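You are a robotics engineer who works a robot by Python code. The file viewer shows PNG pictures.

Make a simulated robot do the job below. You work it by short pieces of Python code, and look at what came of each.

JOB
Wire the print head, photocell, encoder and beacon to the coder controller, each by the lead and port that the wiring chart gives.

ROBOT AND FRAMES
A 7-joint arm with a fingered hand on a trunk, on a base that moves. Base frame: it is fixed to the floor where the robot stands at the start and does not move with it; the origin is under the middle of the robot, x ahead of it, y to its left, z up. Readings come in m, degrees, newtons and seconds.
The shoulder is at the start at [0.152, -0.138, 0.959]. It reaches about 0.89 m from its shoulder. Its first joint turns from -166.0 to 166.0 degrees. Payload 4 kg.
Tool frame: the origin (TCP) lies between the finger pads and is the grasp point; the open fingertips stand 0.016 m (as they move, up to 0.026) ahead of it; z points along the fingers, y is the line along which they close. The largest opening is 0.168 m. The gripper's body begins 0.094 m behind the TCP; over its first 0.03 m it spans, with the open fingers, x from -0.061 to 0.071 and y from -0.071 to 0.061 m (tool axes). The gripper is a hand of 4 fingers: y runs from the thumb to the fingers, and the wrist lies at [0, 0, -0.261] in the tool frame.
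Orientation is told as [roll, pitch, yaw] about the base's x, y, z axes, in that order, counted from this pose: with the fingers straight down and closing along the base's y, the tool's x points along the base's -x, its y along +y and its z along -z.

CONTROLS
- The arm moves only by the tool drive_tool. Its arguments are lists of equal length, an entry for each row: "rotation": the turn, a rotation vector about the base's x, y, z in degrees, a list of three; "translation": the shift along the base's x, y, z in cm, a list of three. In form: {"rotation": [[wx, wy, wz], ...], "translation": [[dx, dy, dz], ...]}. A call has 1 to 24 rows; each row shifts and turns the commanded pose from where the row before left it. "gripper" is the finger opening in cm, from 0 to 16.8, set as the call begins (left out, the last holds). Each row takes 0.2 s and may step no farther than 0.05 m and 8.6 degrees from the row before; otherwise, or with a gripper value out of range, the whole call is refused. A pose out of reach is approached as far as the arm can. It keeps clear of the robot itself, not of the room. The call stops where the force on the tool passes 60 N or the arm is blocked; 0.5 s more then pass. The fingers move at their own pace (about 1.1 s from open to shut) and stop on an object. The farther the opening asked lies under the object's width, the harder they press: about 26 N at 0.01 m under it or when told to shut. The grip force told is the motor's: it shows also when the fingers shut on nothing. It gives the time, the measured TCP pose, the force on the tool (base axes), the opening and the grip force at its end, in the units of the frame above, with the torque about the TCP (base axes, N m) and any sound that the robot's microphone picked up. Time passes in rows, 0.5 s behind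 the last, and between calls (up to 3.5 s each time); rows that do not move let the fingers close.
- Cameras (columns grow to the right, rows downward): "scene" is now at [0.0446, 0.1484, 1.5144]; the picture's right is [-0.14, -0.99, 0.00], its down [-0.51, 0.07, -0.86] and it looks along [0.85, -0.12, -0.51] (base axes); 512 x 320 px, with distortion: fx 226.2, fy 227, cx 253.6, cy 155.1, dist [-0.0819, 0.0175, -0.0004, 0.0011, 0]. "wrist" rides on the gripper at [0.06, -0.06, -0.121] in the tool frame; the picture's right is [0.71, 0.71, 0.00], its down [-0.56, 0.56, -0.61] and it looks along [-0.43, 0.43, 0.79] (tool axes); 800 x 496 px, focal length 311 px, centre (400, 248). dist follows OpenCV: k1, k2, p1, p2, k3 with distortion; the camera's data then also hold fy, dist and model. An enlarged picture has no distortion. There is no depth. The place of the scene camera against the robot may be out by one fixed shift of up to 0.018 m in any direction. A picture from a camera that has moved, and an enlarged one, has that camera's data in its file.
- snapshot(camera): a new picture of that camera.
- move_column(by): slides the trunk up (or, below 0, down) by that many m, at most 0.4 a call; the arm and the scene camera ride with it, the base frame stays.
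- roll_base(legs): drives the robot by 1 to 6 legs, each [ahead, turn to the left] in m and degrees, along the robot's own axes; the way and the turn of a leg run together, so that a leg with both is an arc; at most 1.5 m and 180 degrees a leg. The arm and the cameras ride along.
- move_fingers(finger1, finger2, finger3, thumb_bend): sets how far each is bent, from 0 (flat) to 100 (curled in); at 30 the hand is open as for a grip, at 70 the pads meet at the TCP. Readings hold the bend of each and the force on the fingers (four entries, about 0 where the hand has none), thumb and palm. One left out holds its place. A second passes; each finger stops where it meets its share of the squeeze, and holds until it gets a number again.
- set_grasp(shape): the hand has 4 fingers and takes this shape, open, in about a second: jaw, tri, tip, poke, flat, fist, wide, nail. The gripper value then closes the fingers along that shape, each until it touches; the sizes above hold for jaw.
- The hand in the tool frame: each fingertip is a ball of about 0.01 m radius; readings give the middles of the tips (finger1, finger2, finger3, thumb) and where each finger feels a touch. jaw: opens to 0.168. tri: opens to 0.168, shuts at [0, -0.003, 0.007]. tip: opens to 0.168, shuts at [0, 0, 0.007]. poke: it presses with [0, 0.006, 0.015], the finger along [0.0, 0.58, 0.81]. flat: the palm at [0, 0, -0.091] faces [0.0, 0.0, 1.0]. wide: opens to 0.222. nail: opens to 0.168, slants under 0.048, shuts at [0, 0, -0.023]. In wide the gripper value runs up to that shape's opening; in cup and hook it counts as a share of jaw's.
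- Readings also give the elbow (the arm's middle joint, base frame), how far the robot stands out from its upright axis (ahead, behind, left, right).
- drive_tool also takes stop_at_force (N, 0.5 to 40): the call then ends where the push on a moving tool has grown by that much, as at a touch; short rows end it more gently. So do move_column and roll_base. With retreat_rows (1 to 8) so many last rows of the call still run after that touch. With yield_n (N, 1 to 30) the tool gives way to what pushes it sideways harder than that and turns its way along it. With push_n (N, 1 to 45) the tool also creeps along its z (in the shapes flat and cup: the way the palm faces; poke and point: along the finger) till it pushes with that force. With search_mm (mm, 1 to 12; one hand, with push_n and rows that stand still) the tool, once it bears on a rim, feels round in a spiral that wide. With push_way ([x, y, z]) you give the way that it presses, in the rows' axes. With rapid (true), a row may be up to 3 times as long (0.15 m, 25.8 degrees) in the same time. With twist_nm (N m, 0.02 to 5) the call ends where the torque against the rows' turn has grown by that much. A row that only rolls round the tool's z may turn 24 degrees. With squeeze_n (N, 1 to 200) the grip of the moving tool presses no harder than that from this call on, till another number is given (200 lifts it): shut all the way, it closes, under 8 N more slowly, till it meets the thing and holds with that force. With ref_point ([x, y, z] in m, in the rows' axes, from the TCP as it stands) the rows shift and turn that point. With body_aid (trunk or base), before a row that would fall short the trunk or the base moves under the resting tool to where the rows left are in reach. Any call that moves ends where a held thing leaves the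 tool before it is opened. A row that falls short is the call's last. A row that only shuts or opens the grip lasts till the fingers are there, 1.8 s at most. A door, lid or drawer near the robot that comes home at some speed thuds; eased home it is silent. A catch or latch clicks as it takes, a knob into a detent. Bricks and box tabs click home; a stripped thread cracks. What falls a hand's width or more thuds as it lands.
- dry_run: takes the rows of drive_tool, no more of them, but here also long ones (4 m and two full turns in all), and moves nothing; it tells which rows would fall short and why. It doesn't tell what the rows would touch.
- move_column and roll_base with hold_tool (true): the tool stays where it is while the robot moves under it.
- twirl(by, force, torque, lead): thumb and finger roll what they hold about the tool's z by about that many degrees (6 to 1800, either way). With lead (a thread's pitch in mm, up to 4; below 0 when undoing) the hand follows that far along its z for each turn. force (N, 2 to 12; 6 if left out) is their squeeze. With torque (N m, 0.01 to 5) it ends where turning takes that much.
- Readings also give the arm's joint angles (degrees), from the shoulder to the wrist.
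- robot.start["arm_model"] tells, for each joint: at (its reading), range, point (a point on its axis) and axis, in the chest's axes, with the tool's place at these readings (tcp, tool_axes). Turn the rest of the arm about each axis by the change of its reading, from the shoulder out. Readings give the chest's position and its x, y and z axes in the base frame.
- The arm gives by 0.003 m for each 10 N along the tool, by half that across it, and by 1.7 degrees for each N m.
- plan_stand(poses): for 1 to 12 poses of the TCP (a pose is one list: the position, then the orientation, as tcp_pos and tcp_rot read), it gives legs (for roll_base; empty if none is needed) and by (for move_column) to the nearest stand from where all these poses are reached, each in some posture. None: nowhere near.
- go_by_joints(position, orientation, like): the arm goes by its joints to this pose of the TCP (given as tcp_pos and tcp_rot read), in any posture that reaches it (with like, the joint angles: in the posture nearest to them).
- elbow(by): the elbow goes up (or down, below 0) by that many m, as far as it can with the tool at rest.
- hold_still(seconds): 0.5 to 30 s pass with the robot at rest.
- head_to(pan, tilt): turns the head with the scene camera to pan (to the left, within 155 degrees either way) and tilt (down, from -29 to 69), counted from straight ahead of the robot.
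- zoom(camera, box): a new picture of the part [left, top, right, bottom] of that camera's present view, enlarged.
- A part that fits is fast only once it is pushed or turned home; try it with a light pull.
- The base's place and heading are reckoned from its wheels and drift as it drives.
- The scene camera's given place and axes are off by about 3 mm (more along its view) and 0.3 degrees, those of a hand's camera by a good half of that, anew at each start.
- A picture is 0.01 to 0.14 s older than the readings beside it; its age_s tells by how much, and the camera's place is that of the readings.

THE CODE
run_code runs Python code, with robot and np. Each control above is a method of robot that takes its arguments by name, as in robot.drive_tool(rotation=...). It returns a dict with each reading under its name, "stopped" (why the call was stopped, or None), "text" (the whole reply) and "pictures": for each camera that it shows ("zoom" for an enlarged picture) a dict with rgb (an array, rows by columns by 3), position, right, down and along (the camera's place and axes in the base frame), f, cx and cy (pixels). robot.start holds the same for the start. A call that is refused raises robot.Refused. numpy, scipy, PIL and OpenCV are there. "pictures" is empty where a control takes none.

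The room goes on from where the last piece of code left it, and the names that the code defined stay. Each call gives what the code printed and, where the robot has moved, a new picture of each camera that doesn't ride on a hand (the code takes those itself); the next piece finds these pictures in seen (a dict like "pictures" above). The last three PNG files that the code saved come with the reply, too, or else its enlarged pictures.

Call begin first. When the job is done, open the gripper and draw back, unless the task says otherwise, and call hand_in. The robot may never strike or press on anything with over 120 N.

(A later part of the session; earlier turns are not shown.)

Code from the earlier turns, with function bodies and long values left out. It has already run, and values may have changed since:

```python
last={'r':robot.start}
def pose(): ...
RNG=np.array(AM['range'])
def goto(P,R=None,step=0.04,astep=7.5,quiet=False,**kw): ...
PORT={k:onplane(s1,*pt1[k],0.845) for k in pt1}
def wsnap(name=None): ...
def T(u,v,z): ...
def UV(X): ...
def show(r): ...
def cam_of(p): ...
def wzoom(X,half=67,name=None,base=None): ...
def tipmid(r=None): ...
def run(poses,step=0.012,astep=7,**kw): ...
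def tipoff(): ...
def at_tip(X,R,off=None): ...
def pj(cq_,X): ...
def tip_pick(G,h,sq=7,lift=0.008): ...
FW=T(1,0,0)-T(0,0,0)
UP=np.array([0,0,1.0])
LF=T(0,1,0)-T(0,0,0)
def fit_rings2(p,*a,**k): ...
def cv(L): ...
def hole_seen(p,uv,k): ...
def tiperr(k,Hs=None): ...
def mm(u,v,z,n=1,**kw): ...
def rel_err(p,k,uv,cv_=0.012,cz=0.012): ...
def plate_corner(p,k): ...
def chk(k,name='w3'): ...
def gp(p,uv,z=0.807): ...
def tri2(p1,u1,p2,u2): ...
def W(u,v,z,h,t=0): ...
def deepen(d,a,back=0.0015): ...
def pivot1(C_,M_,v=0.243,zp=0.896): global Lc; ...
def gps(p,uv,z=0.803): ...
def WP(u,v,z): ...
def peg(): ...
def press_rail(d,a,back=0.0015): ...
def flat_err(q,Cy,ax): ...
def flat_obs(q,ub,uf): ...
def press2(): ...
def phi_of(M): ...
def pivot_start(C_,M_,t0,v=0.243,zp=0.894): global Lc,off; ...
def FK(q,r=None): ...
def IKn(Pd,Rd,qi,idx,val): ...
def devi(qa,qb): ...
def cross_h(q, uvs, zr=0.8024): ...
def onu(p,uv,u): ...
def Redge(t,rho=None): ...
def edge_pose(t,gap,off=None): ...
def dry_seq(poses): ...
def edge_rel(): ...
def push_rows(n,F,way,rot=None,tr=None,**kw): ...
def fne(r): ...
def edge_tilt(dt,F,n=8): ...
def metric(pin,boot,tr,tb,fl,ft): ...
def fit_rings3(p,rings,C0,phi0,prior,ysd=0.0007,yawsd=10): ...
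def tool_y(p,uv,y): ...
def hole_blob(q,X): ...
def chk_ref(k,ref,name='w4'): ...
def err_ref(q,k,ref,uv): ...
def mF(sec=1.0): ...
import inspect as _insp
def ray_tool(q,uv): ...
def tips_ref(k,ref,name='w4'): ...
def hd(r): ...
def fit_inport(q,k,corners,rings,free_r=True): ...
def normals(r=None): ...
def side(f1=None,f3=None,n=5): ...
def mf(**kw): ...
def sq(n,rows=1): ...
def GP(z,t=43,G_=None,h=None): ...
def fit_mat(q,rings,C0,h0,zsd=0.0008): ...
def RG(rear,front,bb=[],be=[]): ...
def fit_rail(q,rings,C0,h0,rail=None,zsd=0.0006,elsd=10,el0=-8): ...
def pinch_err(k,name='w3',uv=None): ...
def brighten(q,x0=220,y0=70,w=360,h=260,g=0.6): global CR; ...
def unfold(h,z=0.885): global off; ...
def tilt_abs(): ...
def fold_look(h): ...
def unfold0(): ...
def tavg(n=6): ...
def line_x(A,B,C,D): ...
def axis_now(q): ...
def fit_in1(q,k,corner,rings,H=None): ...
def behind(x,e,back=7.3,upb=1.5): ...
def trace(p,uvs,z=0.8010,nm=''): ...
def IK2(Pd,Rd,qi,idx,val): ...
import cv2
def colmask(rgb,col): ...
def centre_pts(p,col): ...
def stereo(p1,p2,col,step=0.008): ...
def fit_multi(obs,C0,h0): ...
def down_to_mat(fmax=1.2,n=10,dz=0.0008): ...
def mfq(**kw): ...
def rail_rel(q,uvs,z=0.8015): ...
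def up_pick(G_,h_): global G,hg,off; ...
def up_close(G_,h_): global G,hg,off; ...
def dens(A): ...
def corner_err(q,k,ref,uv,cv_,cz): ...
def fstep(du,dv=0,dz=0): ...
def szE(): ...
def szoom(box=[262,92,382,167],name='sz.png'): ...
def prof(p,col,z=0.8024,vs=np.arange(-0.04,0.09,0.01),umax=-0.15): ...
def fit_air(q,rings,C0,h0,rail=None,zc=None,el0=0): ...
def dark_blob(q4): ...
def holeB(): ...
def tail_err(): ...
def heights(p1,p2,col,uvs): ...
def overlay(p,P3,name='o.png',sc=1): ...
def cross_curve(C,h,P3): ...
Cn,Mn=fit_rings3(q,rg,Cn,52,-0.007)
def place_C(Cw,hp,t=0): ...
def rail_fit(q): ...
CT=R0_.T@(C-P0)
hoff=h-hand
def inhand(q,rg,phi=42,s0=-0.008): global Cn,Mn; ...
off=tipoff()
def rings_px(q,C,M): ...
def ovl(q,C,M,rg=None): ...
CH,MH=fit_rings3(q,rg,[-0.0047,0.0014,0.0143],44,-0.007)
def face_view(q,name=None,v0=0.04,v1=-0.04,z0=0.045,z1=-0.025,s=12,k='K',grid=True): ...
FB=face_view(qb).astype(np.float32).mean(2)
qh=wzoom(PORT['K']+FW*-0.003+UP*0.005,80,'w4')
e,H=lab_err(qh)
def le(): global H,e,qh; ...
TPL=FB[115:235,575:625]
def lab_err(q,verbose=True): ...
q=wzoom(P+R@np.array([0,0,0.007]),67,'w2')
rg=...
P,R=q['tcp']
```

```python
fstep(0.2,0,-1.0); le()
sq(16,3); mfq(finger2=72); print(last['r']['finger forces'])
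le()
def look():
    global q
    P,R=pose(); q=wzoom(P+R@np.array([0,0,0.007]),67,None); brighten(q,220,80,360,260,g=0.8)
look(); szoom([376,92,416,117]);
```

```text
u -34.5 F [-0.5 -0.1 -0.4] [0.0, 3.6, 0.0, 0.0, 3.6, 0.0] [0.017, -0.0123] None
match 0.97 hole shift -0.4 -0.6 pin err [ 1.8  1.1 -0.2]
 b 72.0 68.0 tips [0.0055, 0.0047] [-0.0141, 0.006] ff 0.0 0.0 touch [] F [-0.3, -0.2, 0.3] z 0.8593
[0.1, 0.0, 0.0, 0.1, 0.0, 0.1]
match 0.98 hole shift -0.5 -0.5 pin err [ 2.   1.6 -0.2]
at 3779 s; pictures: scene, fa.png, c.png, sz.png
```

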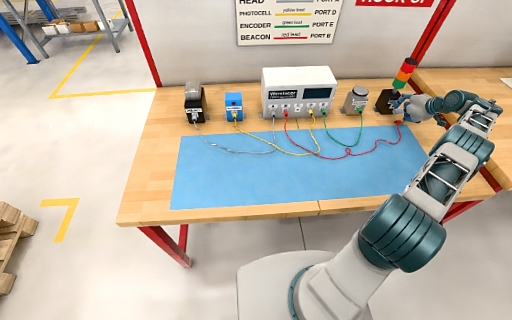

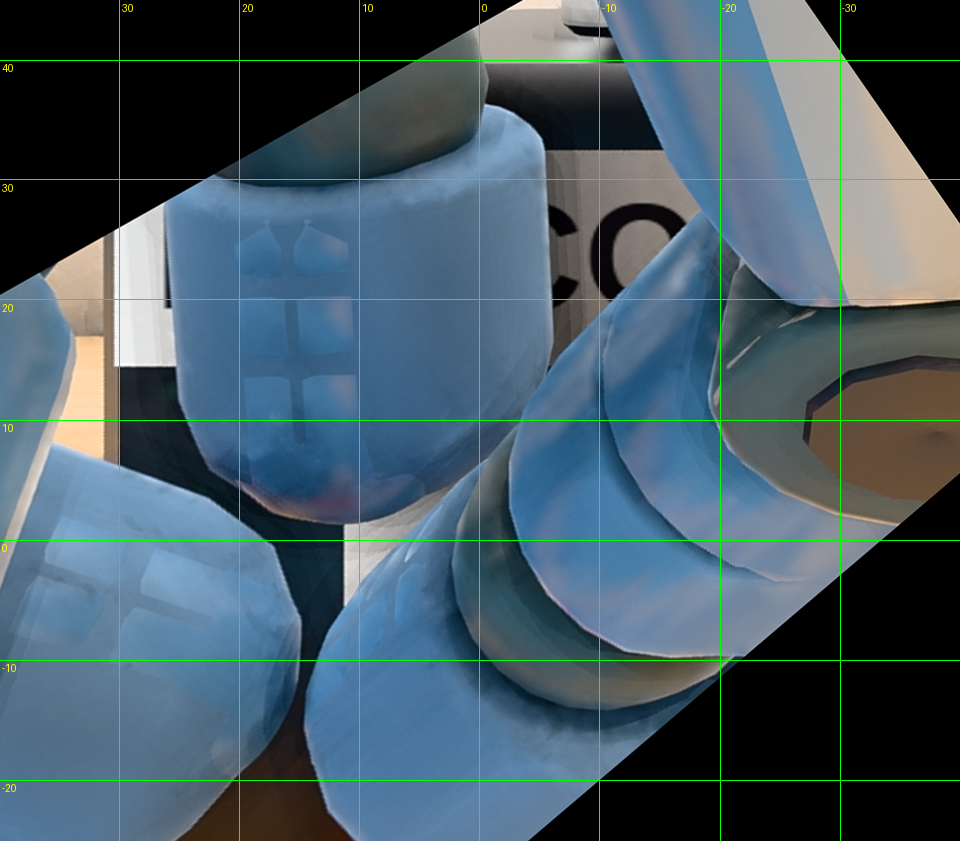

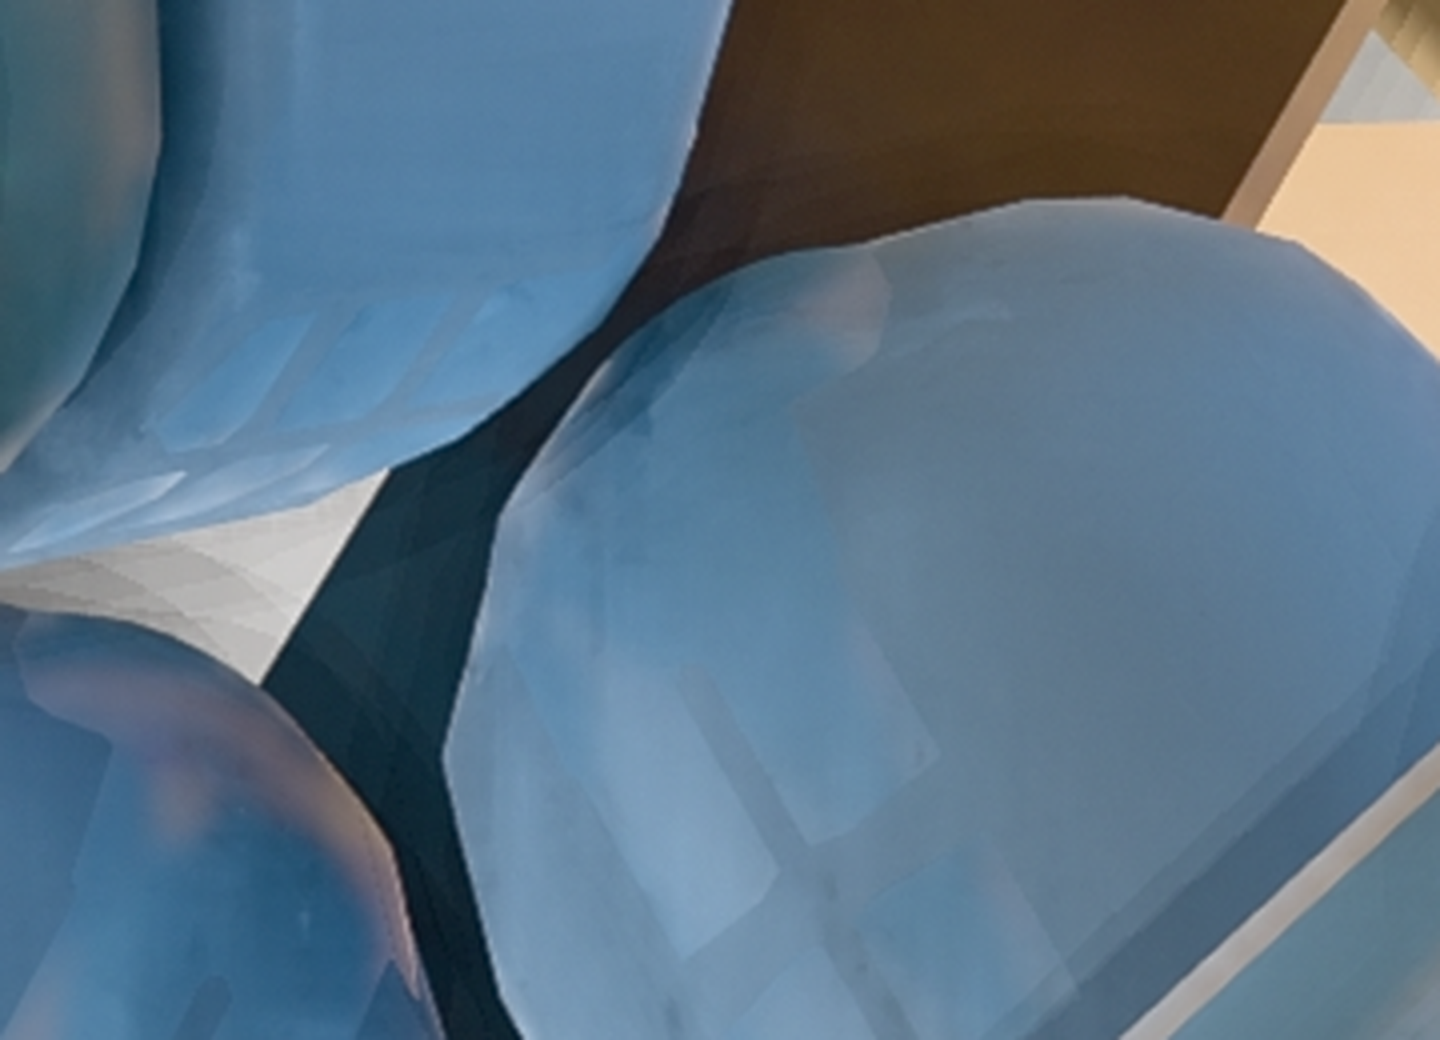

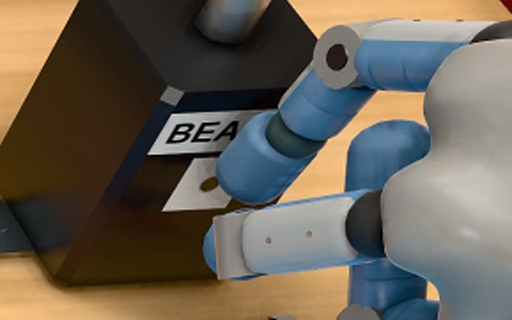

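```python
print([l for l in last['r']['text'].split('\n') if 'heard' in l])
mm(-25,0,12,4); mm(-60,0,50,5)
szoom([340,92,450,160]); q=wsnap('w1')
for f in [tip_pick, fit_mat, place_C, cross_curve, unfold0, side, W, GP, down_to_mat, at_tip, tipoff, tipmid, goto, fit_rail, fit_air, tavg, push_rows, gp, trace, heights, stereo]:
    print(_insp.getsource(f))
```

```text
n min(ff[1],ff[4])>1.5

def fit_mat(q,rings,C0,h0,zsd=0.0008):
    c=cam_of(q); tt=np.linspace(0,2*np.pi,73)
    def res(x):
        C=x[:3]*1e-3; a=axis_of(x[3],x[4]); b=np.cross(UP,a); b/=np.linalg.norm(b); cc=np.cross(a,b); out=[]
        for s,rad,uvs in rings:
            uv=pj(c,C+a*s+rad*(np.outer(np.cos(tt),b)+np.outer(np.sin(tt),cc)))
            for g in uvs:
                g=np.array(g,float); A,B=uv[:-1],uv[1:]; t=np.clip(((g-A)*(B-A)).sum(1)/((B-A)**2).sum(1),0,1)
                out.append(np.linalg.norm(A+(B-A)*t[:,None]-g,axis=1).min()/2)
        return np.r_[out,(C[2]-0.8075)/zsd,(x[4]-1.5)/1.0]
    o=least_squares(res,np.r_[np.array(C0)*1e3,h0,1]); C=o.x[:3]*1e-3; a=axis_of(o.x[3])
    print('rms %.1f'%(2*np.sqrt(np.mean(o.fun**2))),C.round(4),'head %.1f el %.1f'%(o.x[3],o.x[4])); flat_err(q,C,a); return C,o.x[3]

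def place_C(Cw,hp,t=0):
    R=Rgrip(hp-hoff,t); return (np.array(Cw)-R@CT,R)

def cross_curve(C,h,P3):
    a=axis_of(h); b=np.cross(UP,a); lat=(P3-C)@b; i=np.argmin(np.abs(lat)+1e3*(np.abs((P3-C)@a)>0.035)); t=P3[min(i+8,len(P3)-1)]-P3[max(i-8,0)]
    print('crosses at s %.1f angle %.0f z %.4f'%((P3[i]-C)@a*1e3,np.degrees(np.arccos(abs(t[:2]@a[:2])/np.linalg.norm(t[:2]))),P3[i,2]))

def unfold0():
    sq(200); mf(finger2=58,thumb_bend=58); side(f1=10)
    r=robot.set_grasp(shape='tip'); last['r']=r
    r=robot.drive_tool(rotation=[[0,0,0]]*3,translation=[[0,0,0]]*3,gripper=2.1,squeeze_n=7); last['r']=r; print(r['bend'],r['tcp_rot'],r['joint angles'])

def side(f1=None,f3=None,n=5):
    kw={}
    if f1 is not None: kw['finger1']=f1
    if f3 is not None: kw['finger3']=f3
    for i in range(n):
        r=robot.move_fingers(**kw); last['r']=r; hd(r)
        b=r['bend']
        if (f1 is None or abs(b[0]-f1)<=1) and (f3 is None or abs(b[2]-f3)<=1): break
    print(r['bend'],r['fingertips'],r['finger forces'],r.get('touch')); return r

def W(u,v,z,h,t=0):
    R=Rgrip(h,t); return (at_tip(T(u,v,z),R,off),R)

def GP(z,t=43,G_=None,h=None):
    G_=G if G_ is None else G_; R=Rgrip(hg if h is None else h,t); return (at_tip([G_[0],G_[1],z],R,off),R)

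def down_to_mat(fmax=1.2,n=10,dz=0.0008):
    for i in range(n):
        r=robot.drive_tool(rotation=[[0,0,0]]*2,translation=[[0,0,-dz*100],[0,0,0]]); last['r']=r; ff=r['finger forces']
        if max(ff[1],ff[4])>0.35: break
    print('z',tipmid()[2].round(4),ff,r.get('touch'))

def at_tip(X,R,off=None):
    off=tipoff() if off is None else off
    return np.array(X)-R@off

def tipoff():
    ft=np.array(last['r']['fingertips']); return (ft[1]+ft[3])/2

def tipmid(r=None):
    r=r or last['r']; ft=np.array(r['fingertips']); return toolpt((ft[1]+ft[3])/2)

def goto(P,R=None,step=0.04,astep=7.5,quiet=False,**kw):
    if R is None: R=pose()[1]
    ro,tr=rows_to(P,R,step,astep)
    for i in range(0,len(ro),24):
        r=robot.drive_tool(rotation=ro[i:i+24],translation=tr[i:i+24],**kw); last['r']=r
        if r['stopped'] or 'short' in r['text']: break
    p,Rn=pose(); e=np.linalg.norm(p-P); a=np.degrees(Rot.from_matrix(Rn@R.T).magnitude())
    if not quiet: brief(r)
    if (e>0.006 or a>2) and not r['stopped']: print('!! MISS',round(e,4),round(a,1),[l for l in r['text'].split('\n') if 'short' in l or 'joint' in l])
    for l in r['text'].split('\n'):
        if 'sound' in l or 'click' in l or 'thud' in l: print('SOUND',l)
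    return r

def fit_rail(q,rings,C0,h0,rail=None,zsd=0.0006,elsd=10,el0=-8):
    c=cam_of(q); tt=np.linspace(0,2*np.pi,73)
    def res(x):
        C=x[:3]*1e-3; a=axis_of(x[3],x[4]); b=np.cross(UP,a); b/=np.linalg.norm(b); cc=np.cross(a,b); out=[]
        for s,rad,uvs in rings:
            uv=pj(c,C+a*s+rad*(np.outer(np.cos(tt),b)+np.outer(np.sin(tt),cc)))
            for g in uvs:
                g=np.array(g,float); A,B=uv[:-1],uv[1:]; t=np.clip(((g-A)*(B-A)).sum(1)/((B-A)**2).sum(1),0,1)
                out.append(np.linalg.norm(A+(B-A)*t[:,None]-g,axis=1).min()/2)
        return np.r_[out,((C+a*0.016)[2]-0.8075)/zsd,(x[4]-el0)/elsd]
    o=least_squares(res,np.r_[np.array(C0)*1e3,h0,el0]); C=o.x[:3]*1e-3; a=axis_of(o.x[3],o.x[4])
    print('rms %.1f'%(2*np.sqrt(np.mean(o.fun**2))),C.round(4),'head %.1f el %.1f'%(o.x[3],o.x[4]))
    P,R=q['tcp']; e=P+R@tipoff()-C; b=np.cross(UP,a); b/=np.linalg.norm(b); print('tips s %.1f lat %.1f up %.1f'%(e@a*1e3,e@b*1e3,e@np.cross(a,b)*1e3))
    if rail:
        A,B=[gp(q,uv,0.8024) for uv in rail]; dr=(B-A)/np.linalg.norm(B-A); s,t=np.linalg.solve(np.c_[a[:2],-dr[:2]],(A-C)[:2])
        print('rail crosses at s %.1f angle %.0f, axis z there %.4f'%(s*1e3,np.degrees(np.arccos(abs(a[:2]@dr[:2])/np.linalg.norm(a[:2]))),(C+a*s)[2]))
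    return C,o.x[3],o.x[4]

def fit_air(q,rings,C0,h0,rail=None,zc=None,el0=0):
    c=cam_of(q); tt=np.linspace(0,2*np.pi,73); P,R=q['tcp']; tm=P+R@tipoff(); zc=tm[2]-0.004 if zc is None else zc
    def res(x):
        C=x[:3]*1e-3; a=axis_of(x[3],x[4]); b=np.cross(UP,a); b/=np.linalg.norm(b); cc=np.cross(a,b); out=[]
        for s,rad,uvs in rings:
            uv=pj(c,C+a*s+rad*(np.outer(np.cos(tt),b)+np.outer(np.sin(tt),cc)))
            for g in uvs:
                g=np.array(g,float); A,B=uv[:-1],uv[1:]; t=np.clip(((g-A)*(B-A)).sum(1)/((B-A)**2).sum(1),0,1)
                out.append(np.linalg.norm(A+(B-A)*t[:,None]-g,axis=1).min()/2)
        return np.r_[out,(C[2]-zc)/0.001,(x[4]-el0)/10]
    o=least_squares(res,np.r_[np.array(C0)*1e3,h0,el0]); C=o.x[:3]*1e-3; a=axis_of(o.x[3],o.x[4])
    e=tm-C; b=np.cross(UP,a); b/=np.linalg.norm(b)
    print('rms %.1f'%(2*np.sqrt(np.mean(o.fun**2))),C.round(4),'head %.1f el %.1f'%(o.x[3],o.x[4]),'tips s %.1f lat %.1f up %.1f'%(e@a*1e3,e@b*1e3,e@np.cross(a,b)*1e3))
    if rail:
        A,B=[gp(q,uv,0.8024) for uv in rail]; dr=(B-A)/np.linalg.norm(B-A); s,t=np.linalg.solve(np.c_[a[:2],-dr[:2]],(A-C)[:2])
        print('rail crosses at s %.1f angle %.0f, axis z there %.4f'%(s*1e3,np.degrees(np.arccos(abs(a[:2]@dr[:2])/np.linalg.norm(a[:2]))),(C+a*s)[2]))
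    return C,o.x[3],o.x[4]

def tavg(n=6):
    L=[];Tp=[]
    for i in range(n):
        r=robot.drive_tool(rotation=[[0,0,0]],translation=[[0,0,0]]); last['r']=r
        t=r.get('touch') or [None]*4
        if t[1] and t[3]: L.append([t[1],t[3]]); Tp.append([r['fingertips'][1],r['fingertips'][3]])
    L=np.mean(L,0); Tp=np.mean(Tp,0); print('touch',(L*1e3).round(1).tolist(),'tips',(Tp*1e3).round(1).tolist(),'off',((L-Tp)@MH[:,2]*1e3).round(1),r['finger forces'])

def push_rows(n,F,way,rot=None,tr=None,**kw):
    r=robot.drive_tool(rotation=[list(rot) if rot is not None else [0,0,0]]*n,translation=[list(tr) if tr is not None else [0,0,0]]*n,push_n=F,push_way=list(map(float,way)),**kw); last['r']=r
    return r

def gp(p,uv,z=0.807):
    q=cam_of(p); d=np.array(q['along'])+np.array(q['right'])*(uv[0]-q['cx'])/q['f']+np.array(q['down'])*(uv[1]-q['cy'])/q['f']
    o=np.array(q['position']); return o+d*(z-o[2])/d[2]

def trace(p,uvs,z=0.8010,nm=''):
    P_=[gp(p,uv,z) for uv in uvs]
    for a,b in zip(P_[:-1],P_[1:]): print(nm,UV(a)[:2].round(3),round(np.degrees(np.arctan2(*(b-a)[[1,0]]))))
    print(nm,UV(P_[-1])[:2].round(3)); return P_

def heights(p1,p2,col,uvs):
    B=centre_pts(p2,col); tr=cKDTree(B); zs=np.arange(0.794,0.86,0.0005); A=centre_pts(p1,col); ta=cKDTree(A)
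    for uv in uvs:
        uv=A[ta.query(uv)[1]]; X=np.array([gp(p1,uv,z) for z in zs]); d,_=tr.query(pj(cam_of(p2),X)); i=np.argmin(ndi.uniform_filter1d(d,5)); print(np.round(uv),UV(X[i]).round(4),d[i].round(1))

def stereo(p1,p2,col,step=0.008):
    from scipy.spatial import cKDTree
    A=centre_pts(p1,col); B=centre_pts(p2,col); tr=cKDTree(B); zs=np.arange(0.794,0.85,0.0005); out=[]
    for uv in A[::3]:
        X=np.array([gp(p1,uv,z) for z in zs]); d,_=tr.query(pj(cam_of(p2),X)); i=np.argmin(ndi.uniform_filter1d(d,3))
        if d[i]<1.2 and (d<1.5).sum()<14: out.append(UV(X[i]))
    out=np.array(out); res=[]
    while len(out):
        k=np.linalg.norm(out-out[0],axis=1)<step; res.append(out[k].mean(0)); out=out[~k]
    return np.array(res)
at 3784 s; pictures: scene, sz.png, w1.png
```

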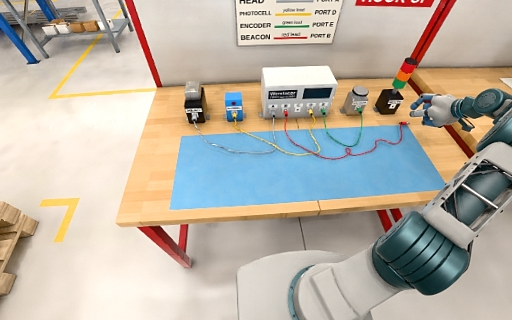

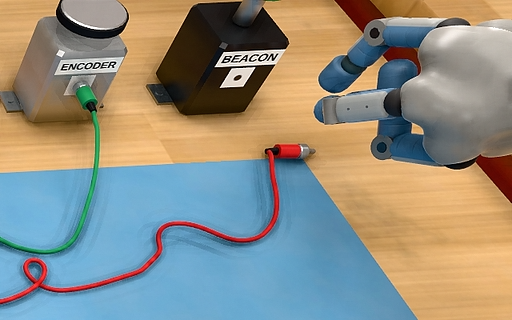

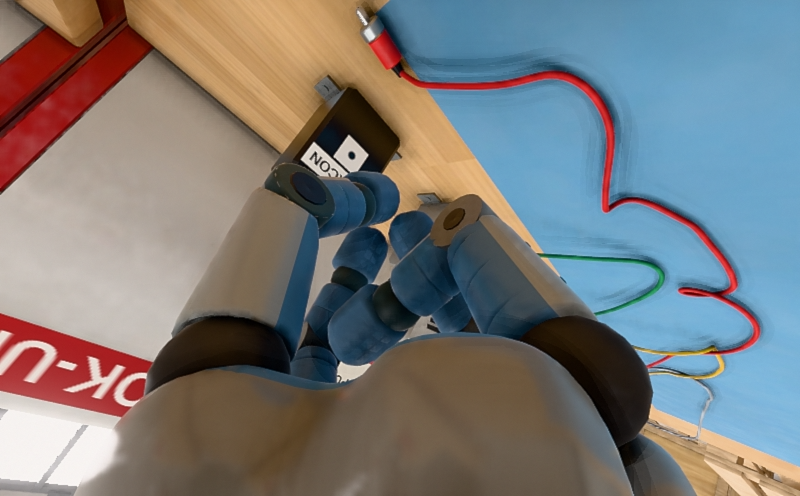

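```python
X=gp(q,(383,48)); print(UV(X), UV(gp(q,(362,12),0.806)))
trace(q,[(397,70),(420,84),(500,85),(555,75),(595,95),(610,140),(605,205),(640,203),(700,235),(733,280)],0.802)
print(UV(pose()[0]),last['r']['joint angles'],RNG)
print(off,hoff,CT)
```

```text
[-0.06028096 -0.46352942  0.807     ] [-0.06327293 -0.48642044  0.806     ]
 [-0.053 -0.446] 117
 [-0.063 -0.429] 153
 [-0.119 -0.407] 164
 [-0.151 -0.401] 123
 [-0.166 -0.382] 83
 [-0.166 -0.349] 68
 [-0.148 -0.285] 179
 [-0.17  -0.287] 122
 [-0.198 -0.25 ] 97
 [-0.212 -0.191]
[-0.12288533 -0.41911986  0.9186    ] [72.5, -16.5, 48.5, 65.6, -46.1, 32.4, -115.1] [[-164.  164.]
 [-135.  135.]
 [ -84.  118.]
 [   2.  147.]
 [ -84.   84.]
 [-115.  115.]
 [-172.  172.]]
[ 1.00e-04 -3.00e-04  7.05e-03] -1.0767321800265535 [0.00435802 0.00072555 0.01270805]
at 3784 s; pictures: none, as the robot has not moved
```

```python
sq(200); mf(finger2=63,thumb_bend=63.3,finger3=58)
off=tipoff(); print(off)
A_=T(-0.105,-0.4125,0.802)
ps=[W(-0.125,-0.4125,0.87,-25,30),W(-0.105,-0.4125,0.83,-25,30)]
dry_seq(ps); run(ps,step=0.012,astep=4)
q=wzoom(A_,130,'w1'); print(UV(tipmid()))
print(pj(cam_of(q),A_))
```

```text
[100.0, 63.0, 57.0, 63.0] [0.0001, 0.0242, 0.0062] [-0.0003, -0.0239, 0.0071] [0.0, 0.0, 0.0, 0.0, 0.1, 0.0] None F [0.3, -0.8, 0.1]
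[-1.00e-04  1.50e-04  6.65e-03]
every row is in reach
fingertips at the last pose, as now bent (base frame): [[0.76, -0.559, 0.893], [0.778, -0.541, 0.832], [0.797, -0.577, 0.85], [0.758, -0.585, 0.831]]
[-0.10507849 -0.41433748  0.83021477]
[[396.14454463 232.94886077]]
at 3789 s; pictures: scene, w1.png
```

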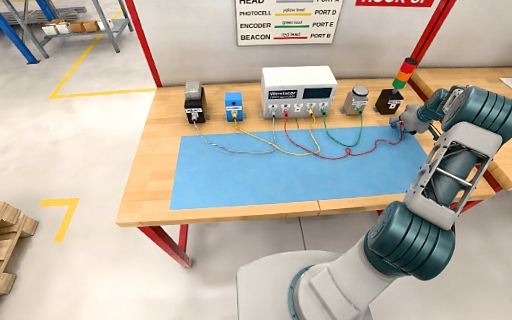

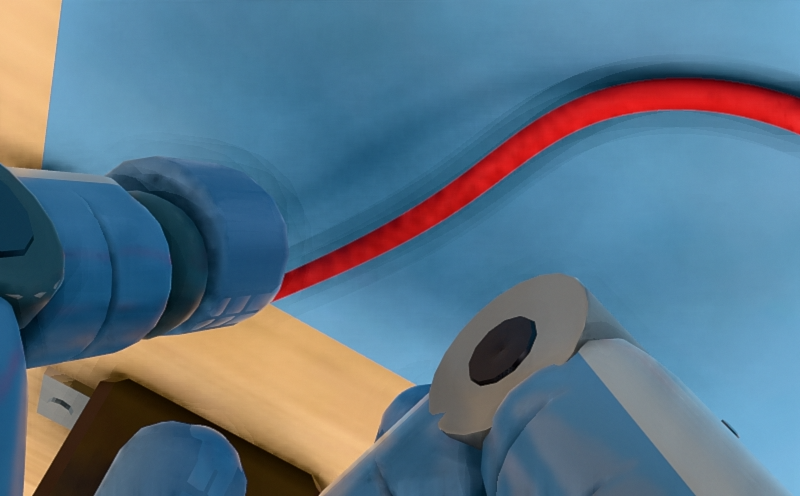

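```python
trace(q,[(290,285),(350,257),(400,230),(460,190),(520,145),(600,103),(700,93)],0.8024)
mf(finger2=66,thumb_bend=66.4)
run([W(-0.105,-0.4125,0.8125,-25,30)],step=0.005); down_to_mat()
sq(6); mf(finger2=71,thumb_bend=70.5)
mm(-20,3,0,8); show(last['r']); szoom([340,92,450,160]);
```

```text
[-0.075 -0.424] 154
 [-0.093 -0.417] 156
 [-0.107 -0.412] 161
 [-0.123 -0.408] 163
 [-0.137 -0.406] 155
 [-0.151 -0.401] 130
 [-0.16  -0.392]
[100.0, 66.0, 57.0, 66.0] [-0.0003, 0.0183, 0.0065] [-0.0003, -0.0179, 0.0067] [0.1, 0.1, 0.0, 0.0, 0.0, 0.0] None F [-0.1, 0.1, 0.0]
z 0.8129 [0.0, 0.3, 0.0, 0.0, 1.6, 0.1] [None, None, None, [0.0069, -0.0179, 0.0187]]
[100.0, 67.0, 57.0, 67.0] [0.0002, 0.0167, 0.0065] [-0.0003, -0.0163, 0.0073] [0.1, 1.1, 0.0, 0.0, 2.7, 0.0] [None, [0.0066, 0.0171, 0.0178], None, [0.0056, -0.0171, 0.0173]] F [-1.3, -0.1, 4.7]
F uvz [1.7 1.  6.5] gf 3.0 ff [0.0, 4.2, 0.0, 0.0, 2.2, 0.1] None []
 b 67.0 68.0 tips [0.0167, 0.0065] [-0.0163, 0.0073] ff 4.2 2.2 touch [[0.0062, 0.0163, 0.0176], [0.0062, -0.0173, 0.0183]] F [1.8, 0.8, 6.5] z 0.8179
at 3796 s; pictures: scene, sz.png
```

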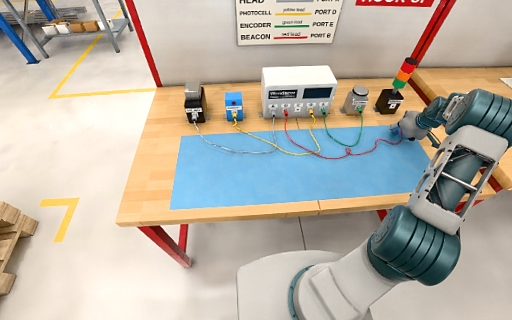

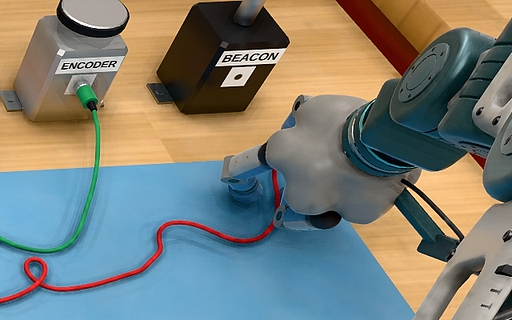

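```python
mm(0,0,2.0,2); show(last['r'])
mf(finger2=71,thumb_bend=70.5)
q=wzoom(tipmid(),130,'w1')
print(UV(tipmid()))
```

```text
F uvz [ 1.1 -0.6  2.1] gf 0.8 ff [0.1, 1.0, 0.1, 0.0, 0.6, 0.1] None []
 b 67.0 68.0 tips [0.0167, 0.0065] [-0.0163, 0.0073] ff 1.0 0.6 touch [[0.0065, 0.0175, 0.0179], [0.0058, -0.0171, 0.0178]] F [1.0, -0.7, 2.1] z 0.8204
[100.0, 68.0, 57.0, 70.0] [0.0001, 0.0143, 0.0069] [-0.0002, -0.0107, 0.0089] [0.1, 0.1, 0.1, 0.0, 1.1, 0.0] [None, None, None, [0.0058, -0.0095, 0.0191]] F [-0.7, -0.7, 1.3]
[-0.12266507 -0.41084836  0.81225876]
at 3798 s; pictures: scene, w1.png
```

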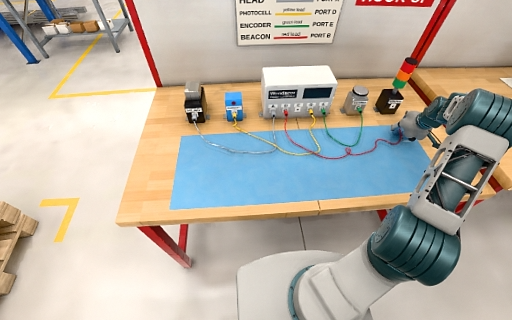

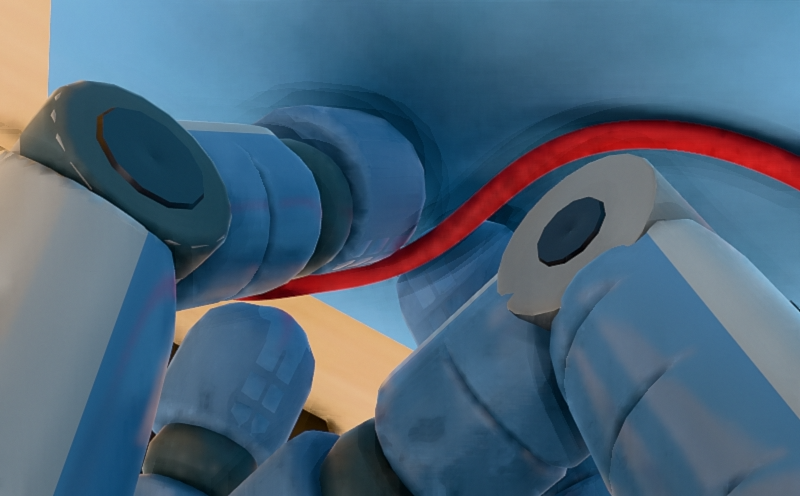

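```python
sq(12); mf(finger2=72,thumb_bend=70.5)
mm(-40,0,0,10); show(last['r'])
q=wzoom(tipmid(),160,'w1'); szoom([340,92,450,160]);
```

```text
[100.0, 71.0, 57.0, 70.0] [0.0, 0.0076, 0.0057] [-0.0003, -0.0098, 0.0074] [0.1, 0.1, 0.0, 0.1, 0.0, 0.0] None F [0.0, -0.4, -0.2]
F uvz [0.1 0.3 0.4] gf 0.4 ff [0.1, 0.1, 0.0, 0.0, 1.2, 0.0] None []
 b 71.0 71.0 tips [0.0066, 0.0053] [-0.012, 0.0079] ff 0.1 1.2 touch [[0.0041, -0.0086, 0.0141]] F [0.1, 0.3, 0.4] z 0.8182
at 3802 s; pictures: scene, w1.png, sz.png
```

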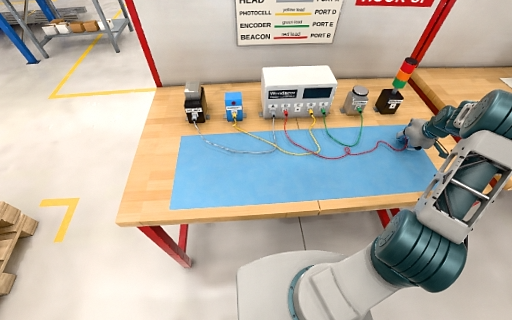

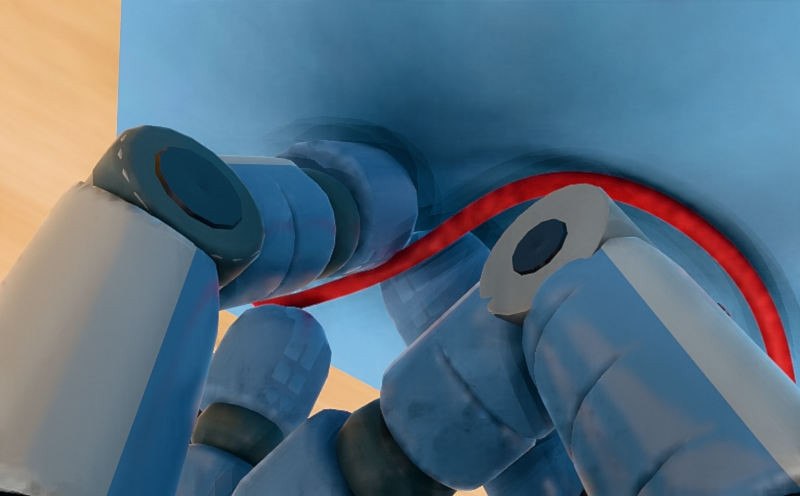

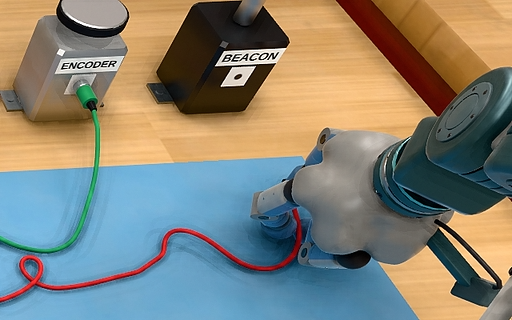

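```python
mm(-80,15,0,16); show(last['r'])
sq(200); mf(finger2=62,thumb_bend=62)
mm(0,0,60,5)
q=wsnap('w1'); szoom([340,92,450,160]);
```

```text
F uvz [0.6 0.1 0.4] gf 0.0 ff [0.0, 0.0, 0.0, 0.0, 0.1, 0.1] None []
 b 71.0 69.0 tips [0.0066, 0.0053] [-0.012, 0.0079] ff 0.0 0.1 touch [] F [0.6, 0.0, 0.4] z 0.8181
[100.0, 63.0, 57.0, 62.0] [-0.0003, 0.0258, 0.0066] [-0.0009, -0.0259, 0.0064] [0.0, 0.0, 0.1, 0.0, 0.0, 0.1] None F [0.1, 0.7, -0.2]
F uvz [0.5 0.2 0.4] gf 0.1 ff [0.0, 0.1, 0.0, 0.1, 0.1, 0.1] None []
at 3810 s; pictures: scene, w1.png, sz.png
```

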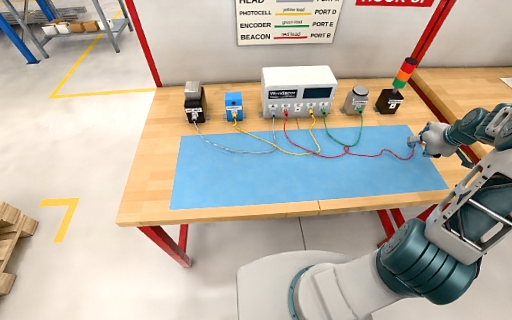

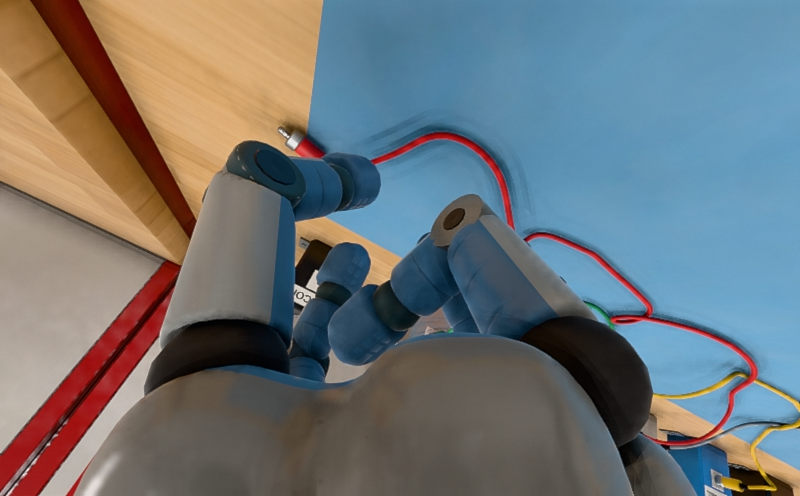

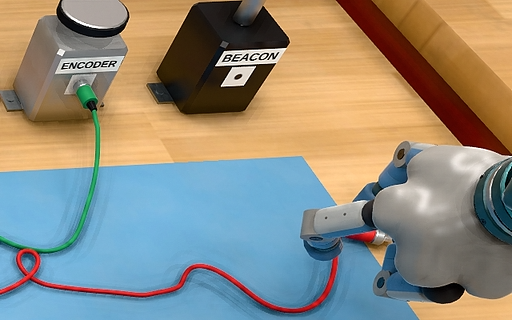

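```python
G=gp(q,(312,150)); N_=gp(q,(281,131),0.806); print(UV(G),UV(N_)); h=np.degrees(np.arctan2(*(N_-G)[[1,0]])); print(h)
g=UV(G)
ps=[W(g[0]-0.03,g[1]+0.02,0.90,-50,15),W(g[0],g[1],0.89,h,0),W(g[0],g[1],0.81,h,0)]
dry_seq(ps+[W(-0.30,-0.30,0.83,-40,0),W(-0.30,-0.2,0.83,12,0),W(-0.166,-0.197,0.815,12,0)])
```

```text
[-0.16906328 -0.47214748  0.807     ] [-0.16908343 -0.49858505  0.806     ]
-95.74366836001369
would fall short: row 2, 3 (row 2: the arm can't take that pose from this posture; short by 0.013 m and 15.0 degrees; another posture of the arm reaches the last pose; with body_aid the robot looks for a place from which the rows are in reach)
fingertips at the last pose, as now bent (base frame): [[0.751, -0.334, 0.874], [0.723, -0.313, 0.816], [0.764, -0.331, 0.816], [0.734, -0.364, 0.815]]
at 3810 s; pictures: scene
```

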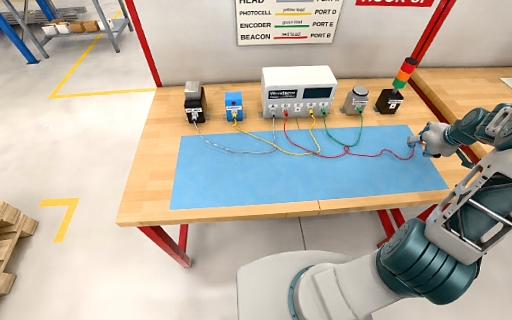

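```python
r=last['r']; print(r['joint angles'],r["joints allow a turn about the tool's z of"],r['elbow'],r['trunk travel left (down, up)'],r['chest position'])
for hh in (-60,-75,-85,-96,40,84):
    print(hh,end=' '); dry_seq([W(g[0]-0.03,g[1]+0.02,0.90,-25,15),W(g[0],g[1],0.89,-25,0),W(g[0],g[1],0.89,hh,0),W(g[0],g[1],0.81,hh,0)])
```

```text
[77.8, -28.8, 22.7, 108.8, -14.6, 21.0, -110.0] [290.0, -60.0] [0.3558, -0.295, 1.2633] [-0.522, 0.068] [0.1948, -0.0173, 1.0368]
-60 would fall short: row 2, 3, 4 (row 2: the arm can't take that pose from this posture; short by 0.019 m and 7.0 degrees; no clear posture reaches the last pose from here; it does with the base 0.1 m ahead and 0.0 to the left; it does with the tool turned by [-4.0, -14.0, 0.0] degrees about the base axes; with body_aid the robot looks for a place from which the rows are in reach)
fingertips at the last pose, as now bent (base frame): [[0.709, -0.632, 0.869], [0.72, -0.599, 0.811], [0.716, -0.644, 0.811], [0.675, -0.625, 0.81]]
-75 would fall short: row 2, 3, 4 (row 2: the arm can't take that pose from this posture; short by 0.019 m and 7.0 degrees; no clear posture reaches the last pose from here; it does with the base 0.1 m ahead and 0.0 to the left; it does with the tool turned by [-7.0, -13.0, 0.0] degrees about the base axes; with body_aid the robot looks for a place from which the rows are in reach)
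fingertips at the last pose, as now bent (base frame): [[0.704, -0.634, 0.869], [0.723, -0.605, 0.811], [0.708, -0.648, 0.811], [0.673, -0.619, 0.81]]
-85 would fall short: row 2, 3, 4 (row 2: the arm can't take that pose from this posture; short by 0.019 m and 7.0 degrees; no clear posture reaches the last pose from here; it does with the base 0.1 m ahead and 0.0 to the left; it does with the tool turned by [-10.0, -12.0, 0.0] degrees about the base axes; with body_aid the robot looks for a place from which the rows are in reach)
fingertips at the last pose, as now bent (base frame): [[0.7, -0.635, 0.869], [0.724, -0.61, 0.811], [0.701, -0.649, 0.811], [0.672, -0.614, 0.81]]
-96 would fall short: row 2, 3, 4 (row 2: the arm can't take that pose from this posture; short by 0.019 m and 7.0 degrees; no clear posture reaches the last pose from here; it does with the base 0.1 m ahead and 0.0 to the left; it does with the tool turned by [-2.0, -15.0, 0.0] degrees about the base axes; with body_aid the robot looks for a place from which the rows are in reach)
fingertips at the last pose, as now bent (base frame): [[0.695, -0.635, 0.869], [0.724, -0.615, 0.811], [0.694, -0.649, 0.811], [0.672, -0.609, 0.81]]
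40 would fall short: row 2, 3, 4 (row 2: the arm can't take that pose from this posture; short by 0.019 m and 7.0 degrees; no clear posture reaches the last pose from here; it does with the base 0.1 m ahead and 0.0 to the left; it does with the tool turned by [-11.0, -10.0, 0.0] degrees about the base axes; with body_aid the robot looks for a place from which the rows are in reach)
fingertips at the last pose, as now bent (base frame): [[0.716, -0.598, 0.869], [0.681, -0.592, 0.811], [0.726, -0.588, 0.811], [0.715, -0.632, 0.81]]
84 would fall short: row 2, 3, 4 (row 2: the arm can't take that pose from this posture; short by 0.019 m and 7.0 degrees; no clear posture reaches the last pose from here; it does with the base 0.1 m ahead and 0.0 to the left; it does with the tool turned by [-2.0, -15.0, 0.0] degrees about the base axes; with body_aid the robot looks for a place from which the rows are in reach)
fingertips at the last pose, as now bent (base frame): [[0.701, -0.589, 0.869], [0.672, -0.609, 0.811], [0.702, -0.575, 0.811], [0.724, -0.615, 0.81]]
at 3810 s; pictures: scene
```

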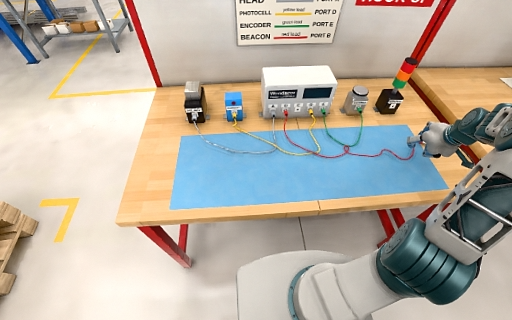

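```python
trace(q,[(373,162),(400,150),(440,135),(475,145),(505,185),(511,225),(527,241),(545,235),(600,260),(635,290),(652,312),(625,320),(650,319),(700,330),(740,352),(753,375),(735,395),(728,420),(700,440)],0.8024)
print(); trace(q,[(585,303),(600,310),(615,322)],0.8024)
```

```text
[-0.188 -0.426] 147
 [-0.214 -0.413] 144
 [-0.243 -0.397] 104
 [-0.25  -0.376] 61
 [-0.236 -0.343] 39
 [-0.206 -0.313] 67
 [-0.2   -0.293] 165
 [-0.216 -0.29 ] 94
 [-0.223 -0.245] 74
 [-0.215 -0.2  ] 66
 [-0.203 -0.164] 7
 [-0.175 -0.158] 162
 [-0.194 -0.154] 120
 [-0.214 -0.126] 87
 [-0.217 -0.082] 65
 [-0.2   -0.034] 46
 [-0.158  0.02 ] 53
 [-0.103  0.109] 44
 [0.    0.232]

 [-0.167 -0.197] 92
 [-0.169 -0.181] 73
 [-0.165 -0.157]
at 3810 s; pictures: none, as the robot has not moved
```

```python
mf(finger2=64,thumb_bend=64.3); off=tipoff()
ps=[W(-0.25,-0.32,0.89,-50,25),W(-0.222,-0.245,0.87,-90,20),W(-0.222,-0.245,0.828,-90,20)]
dry_seq(ps+[W(-0.222,-0.245,0.812,-90,20),W(-0.33,-0.15,0.812,-90,20)])
```

```text
[100.0, 64.0, 57.0, 64.0] [0.0, 0.0213, 0.0061] [0.0003, -0.0221, 0.0071] [0.0, 0.1, 0.0, 0.0, 0.0, 0.1] None F [0.3, 0.2, 0.2]
every row is in reach
fingertips at the last pose, as now bent (base frame): [[0.57, -0.277, 0.875], [0.592, -0.276, 0.813], [0.57, -0.31, 0.825], [0.548, -0.276, 0.812]]
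at 3811 s; pictures: scene
```

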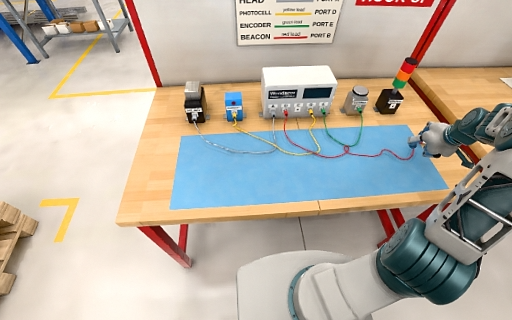

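```python
run(ps,step=0.02,astep=6)
q=wzoom(T(-0.215,-0.22,0.802),220,'w1'); print(UV(tipmid()),pj(cam_of(q),T(-0.222,-0.245,0.8024)))
```

```text
[-0.22486721 -0.24315318  0.82693277] [[315.07389016 255.43032508]]
at 3815 s; pictures: scene, w1.png
```

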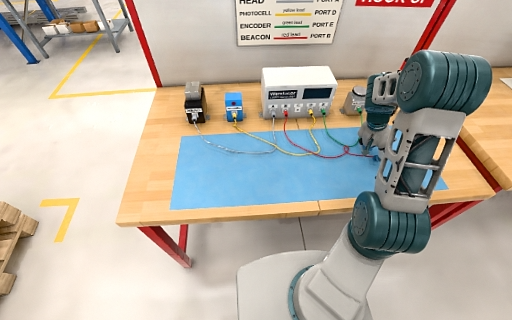

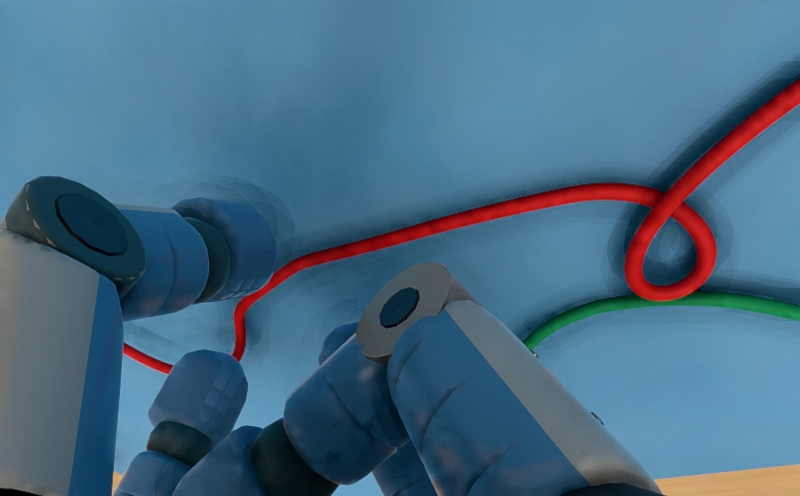

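```python
trace(q,[(270,284),(300,263),(350,251),(420,231),(500,210)],0.8024)
run([W(-0.2215,-0.235,0.8155,-95,20)],step=0.005)
mf(finger2=66,thumb_bend=66.4); down_to_mat(dz=0.0007); mm(0,0,1.0)
sq(12); mf(finger2=71,thumb_bend=70.5); mf(finger2=71,thumb_bend=70.5)
mm(-30,25,0,10); show(last['r'])
q=wzoom(tipmid(),260,'w1'); szoom([320,110,450,190]);
```

```text
[-0.22  -0.267] 92
 [-0.222 -0.251] 72
 [-0.218 -0.234] 75
 [-0.215 -0.212] 73
 [-0.21  -0.191]
[100.0, 66.0, 57.0, 66.0] [0.0001, 0.0188, 0.0069] [0.0008, -0.0181, 0.0073] [0.0, 0.0, 0.0, 0.0, 0.0, 0.0] None F [0.3, 0.9, -0.5]
z 0.8118 [0.0, 0.0, 0.1, 0.0, 0.7, 0.0] [None, None, None, [0.0064, -0.0191, 0.0178]]
F uvz [-0.8  0.   1.3] gf 0.0 ff [0.0, 0.1, 0.1, 0.0, 0.5, 0.0] None []
[100.0, 70.0, 57.0, 70.0] [0.0004, 0.0101, 0.0064] [0.0, -0.0072, 0.0065] [0.0, 0.0, 0.0, 0.1, 0.0, 0.1] None F [-0.6, -0.4, 0.1]
[100.0, 71.0, 57.0, 70.0] [0.0003, 0.0084, 0.0066] [0.0001, -0.0093, 0.0067] [0.0, 0.0, 0.0, 0.1, 0.0, 0.1] None F [0.3, 1.1, 0.4]
F uvz [-0.4 -0.   0.7] gf 0.1 ff [0.0, 0.0, 0.0, 0.0, 0.1, 0.1] None []
 b 70.0 70.0 tips [0.0084, 0.0066] [-0.0093, 0.0067] ff 0.0 0.1 touch [] F [-0.4, 0.0, 0.7] z 0.8175
at 3828 s; pictures: scene, w1.png, sz.png
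```

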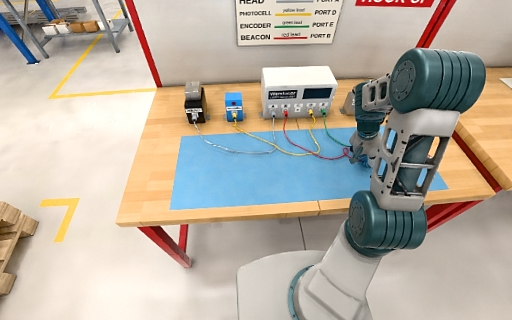

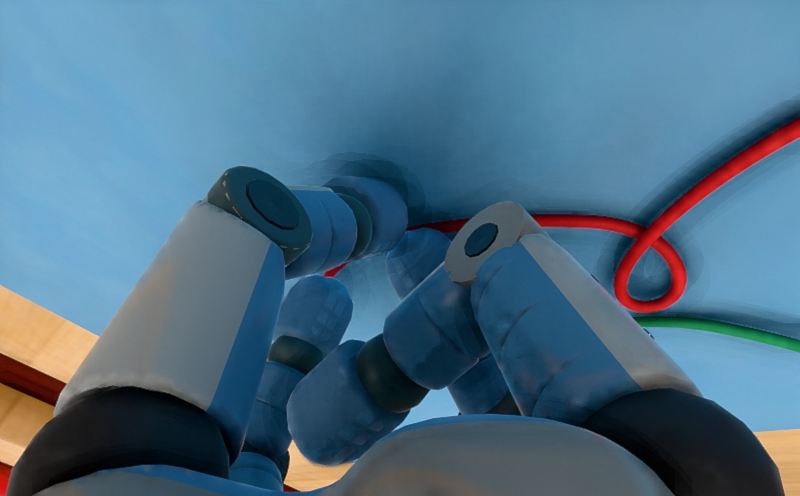

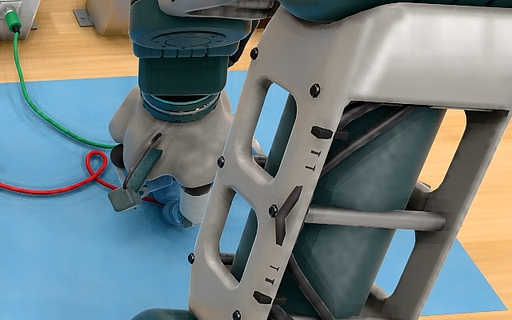

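```python
mm(0,0,-1.0); show(last['r'])
mm(-45,35,0,12); show(last['r'])
mm(-40,35,0,12); show(last['r']); print(UV(tipmid()))
sq(200); mf(finger2=62,thumb_bend=62)
mm(0,0,70,5)
q=wsnap('w1')
```

```text
F uvz [-0.1 -1.5  2.4] gf 0.9 ff [0.1, 0.1, 0.0, 0.1, 2.2, 0.1] None []
 b 71.0 70.0 tips [0.0081, 0.0056] [-0.0093, 0.0067] ff 0.1 2.2 touch [[0.0042, -0.0073, 0.0152]] F [-0.2, -1.5, 2.4] z 0.8172
F uvz [ 0.2  0.  -0.1] gf 0.0 ff [0.0, 0.0, 0.0, 0.0, 0.1, 0.0] None []
 b 71.0 70.0 tips [0.0086, 0.0068] [-0.0094, 0.0074] ff 0.0 0.1 touch [] F [0.2, 0.0, -0.1] z 0.8189
F uvz [ 0.  -0.2 -1.2] gf 0.2 ff [0.1, 0.0, 0.0, 0.0, 0.0, 0.1] None []
 b 71.0 70.0 tips [0.0075, 0.0054] [-0.0095, 0.007] ff 0.0 0.0 touch [] F [0.0, -0.2, -1.2] z 0.8191
[-0.33571019 -0.14322024  0.81327227]
[100.0, 62.0, 57.0, 62.0] [0.001, 0.0261, 0.0073] [0.0, -0.0256, 0.0059] [0.1, 0.0, 0.0, 0.0, 0.1, 0.1] None F [-0.5, -0.3, -0.1]
F uvz [-0.   0.3 -0.4] gf 0.1 ff [0.1, 0.0, 0.1, 0.0, 0.0, 0.0] None []
at 3839 s; pictures: scene, w1.png
```

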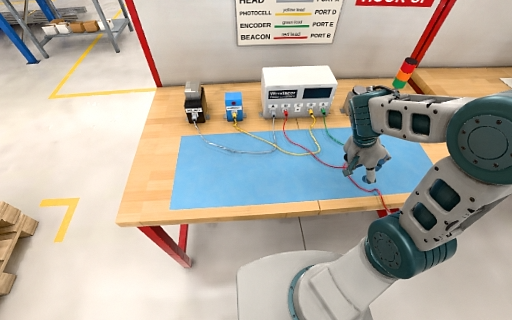

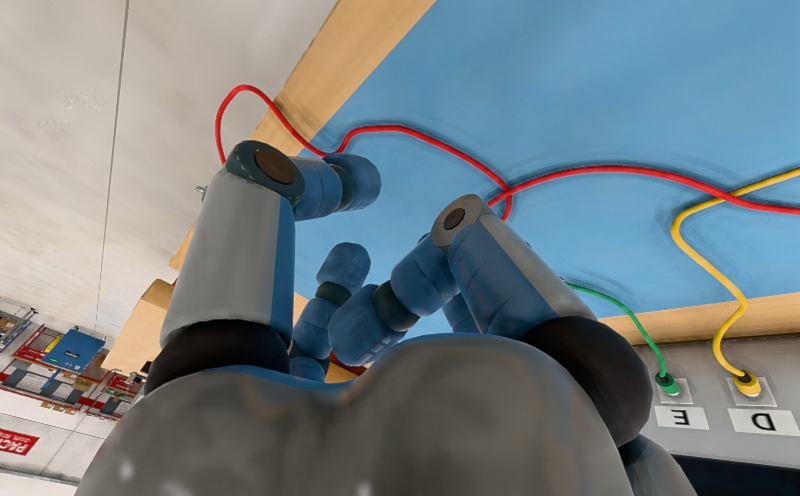

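```python
szoom([320,140,430,240]); q2=wzoom(T(-0.40,-0.24,0.79),200,'w2')
trace(q,[(245,87),(270,103),(295,135),(325,155),(340,148),(355,131),(395,128),(450,150),(490,172),(508,190),(508,212)],0.8024)
trace(q,[(490,203),(540,178),(610,168),(680,180),(740,202)],0.805)
print(last['r']['joint angles'])
```

```text
[-0.435 -0.218] 7
 [-0.418 -0.214] -24
 [-0.393 -0.222] 5
 [-0.368 -0.217] 71
 [-0.365 -0.201] 88
 [-0.366 -0.18 ] 51
 [-0.35  -0.156] 23
 [-0.315 -0.137] 15
 [-0.285 -0.125] -1
 [-0.265 -0.124] -36
 [-0.246 -0.135]
 [-0.263 -0.14 ] 87
 [-0.265 -0.101] 61
 [-0.25  -0.065] 37
 [-0.221 -0.039] 25
 [-0.187 -0.018]
[64.5, -77.6, -0.3, 134.4, 29.2, 46.7, -8.0]
at 3839 s; pictures: sz.png, w2.png
```

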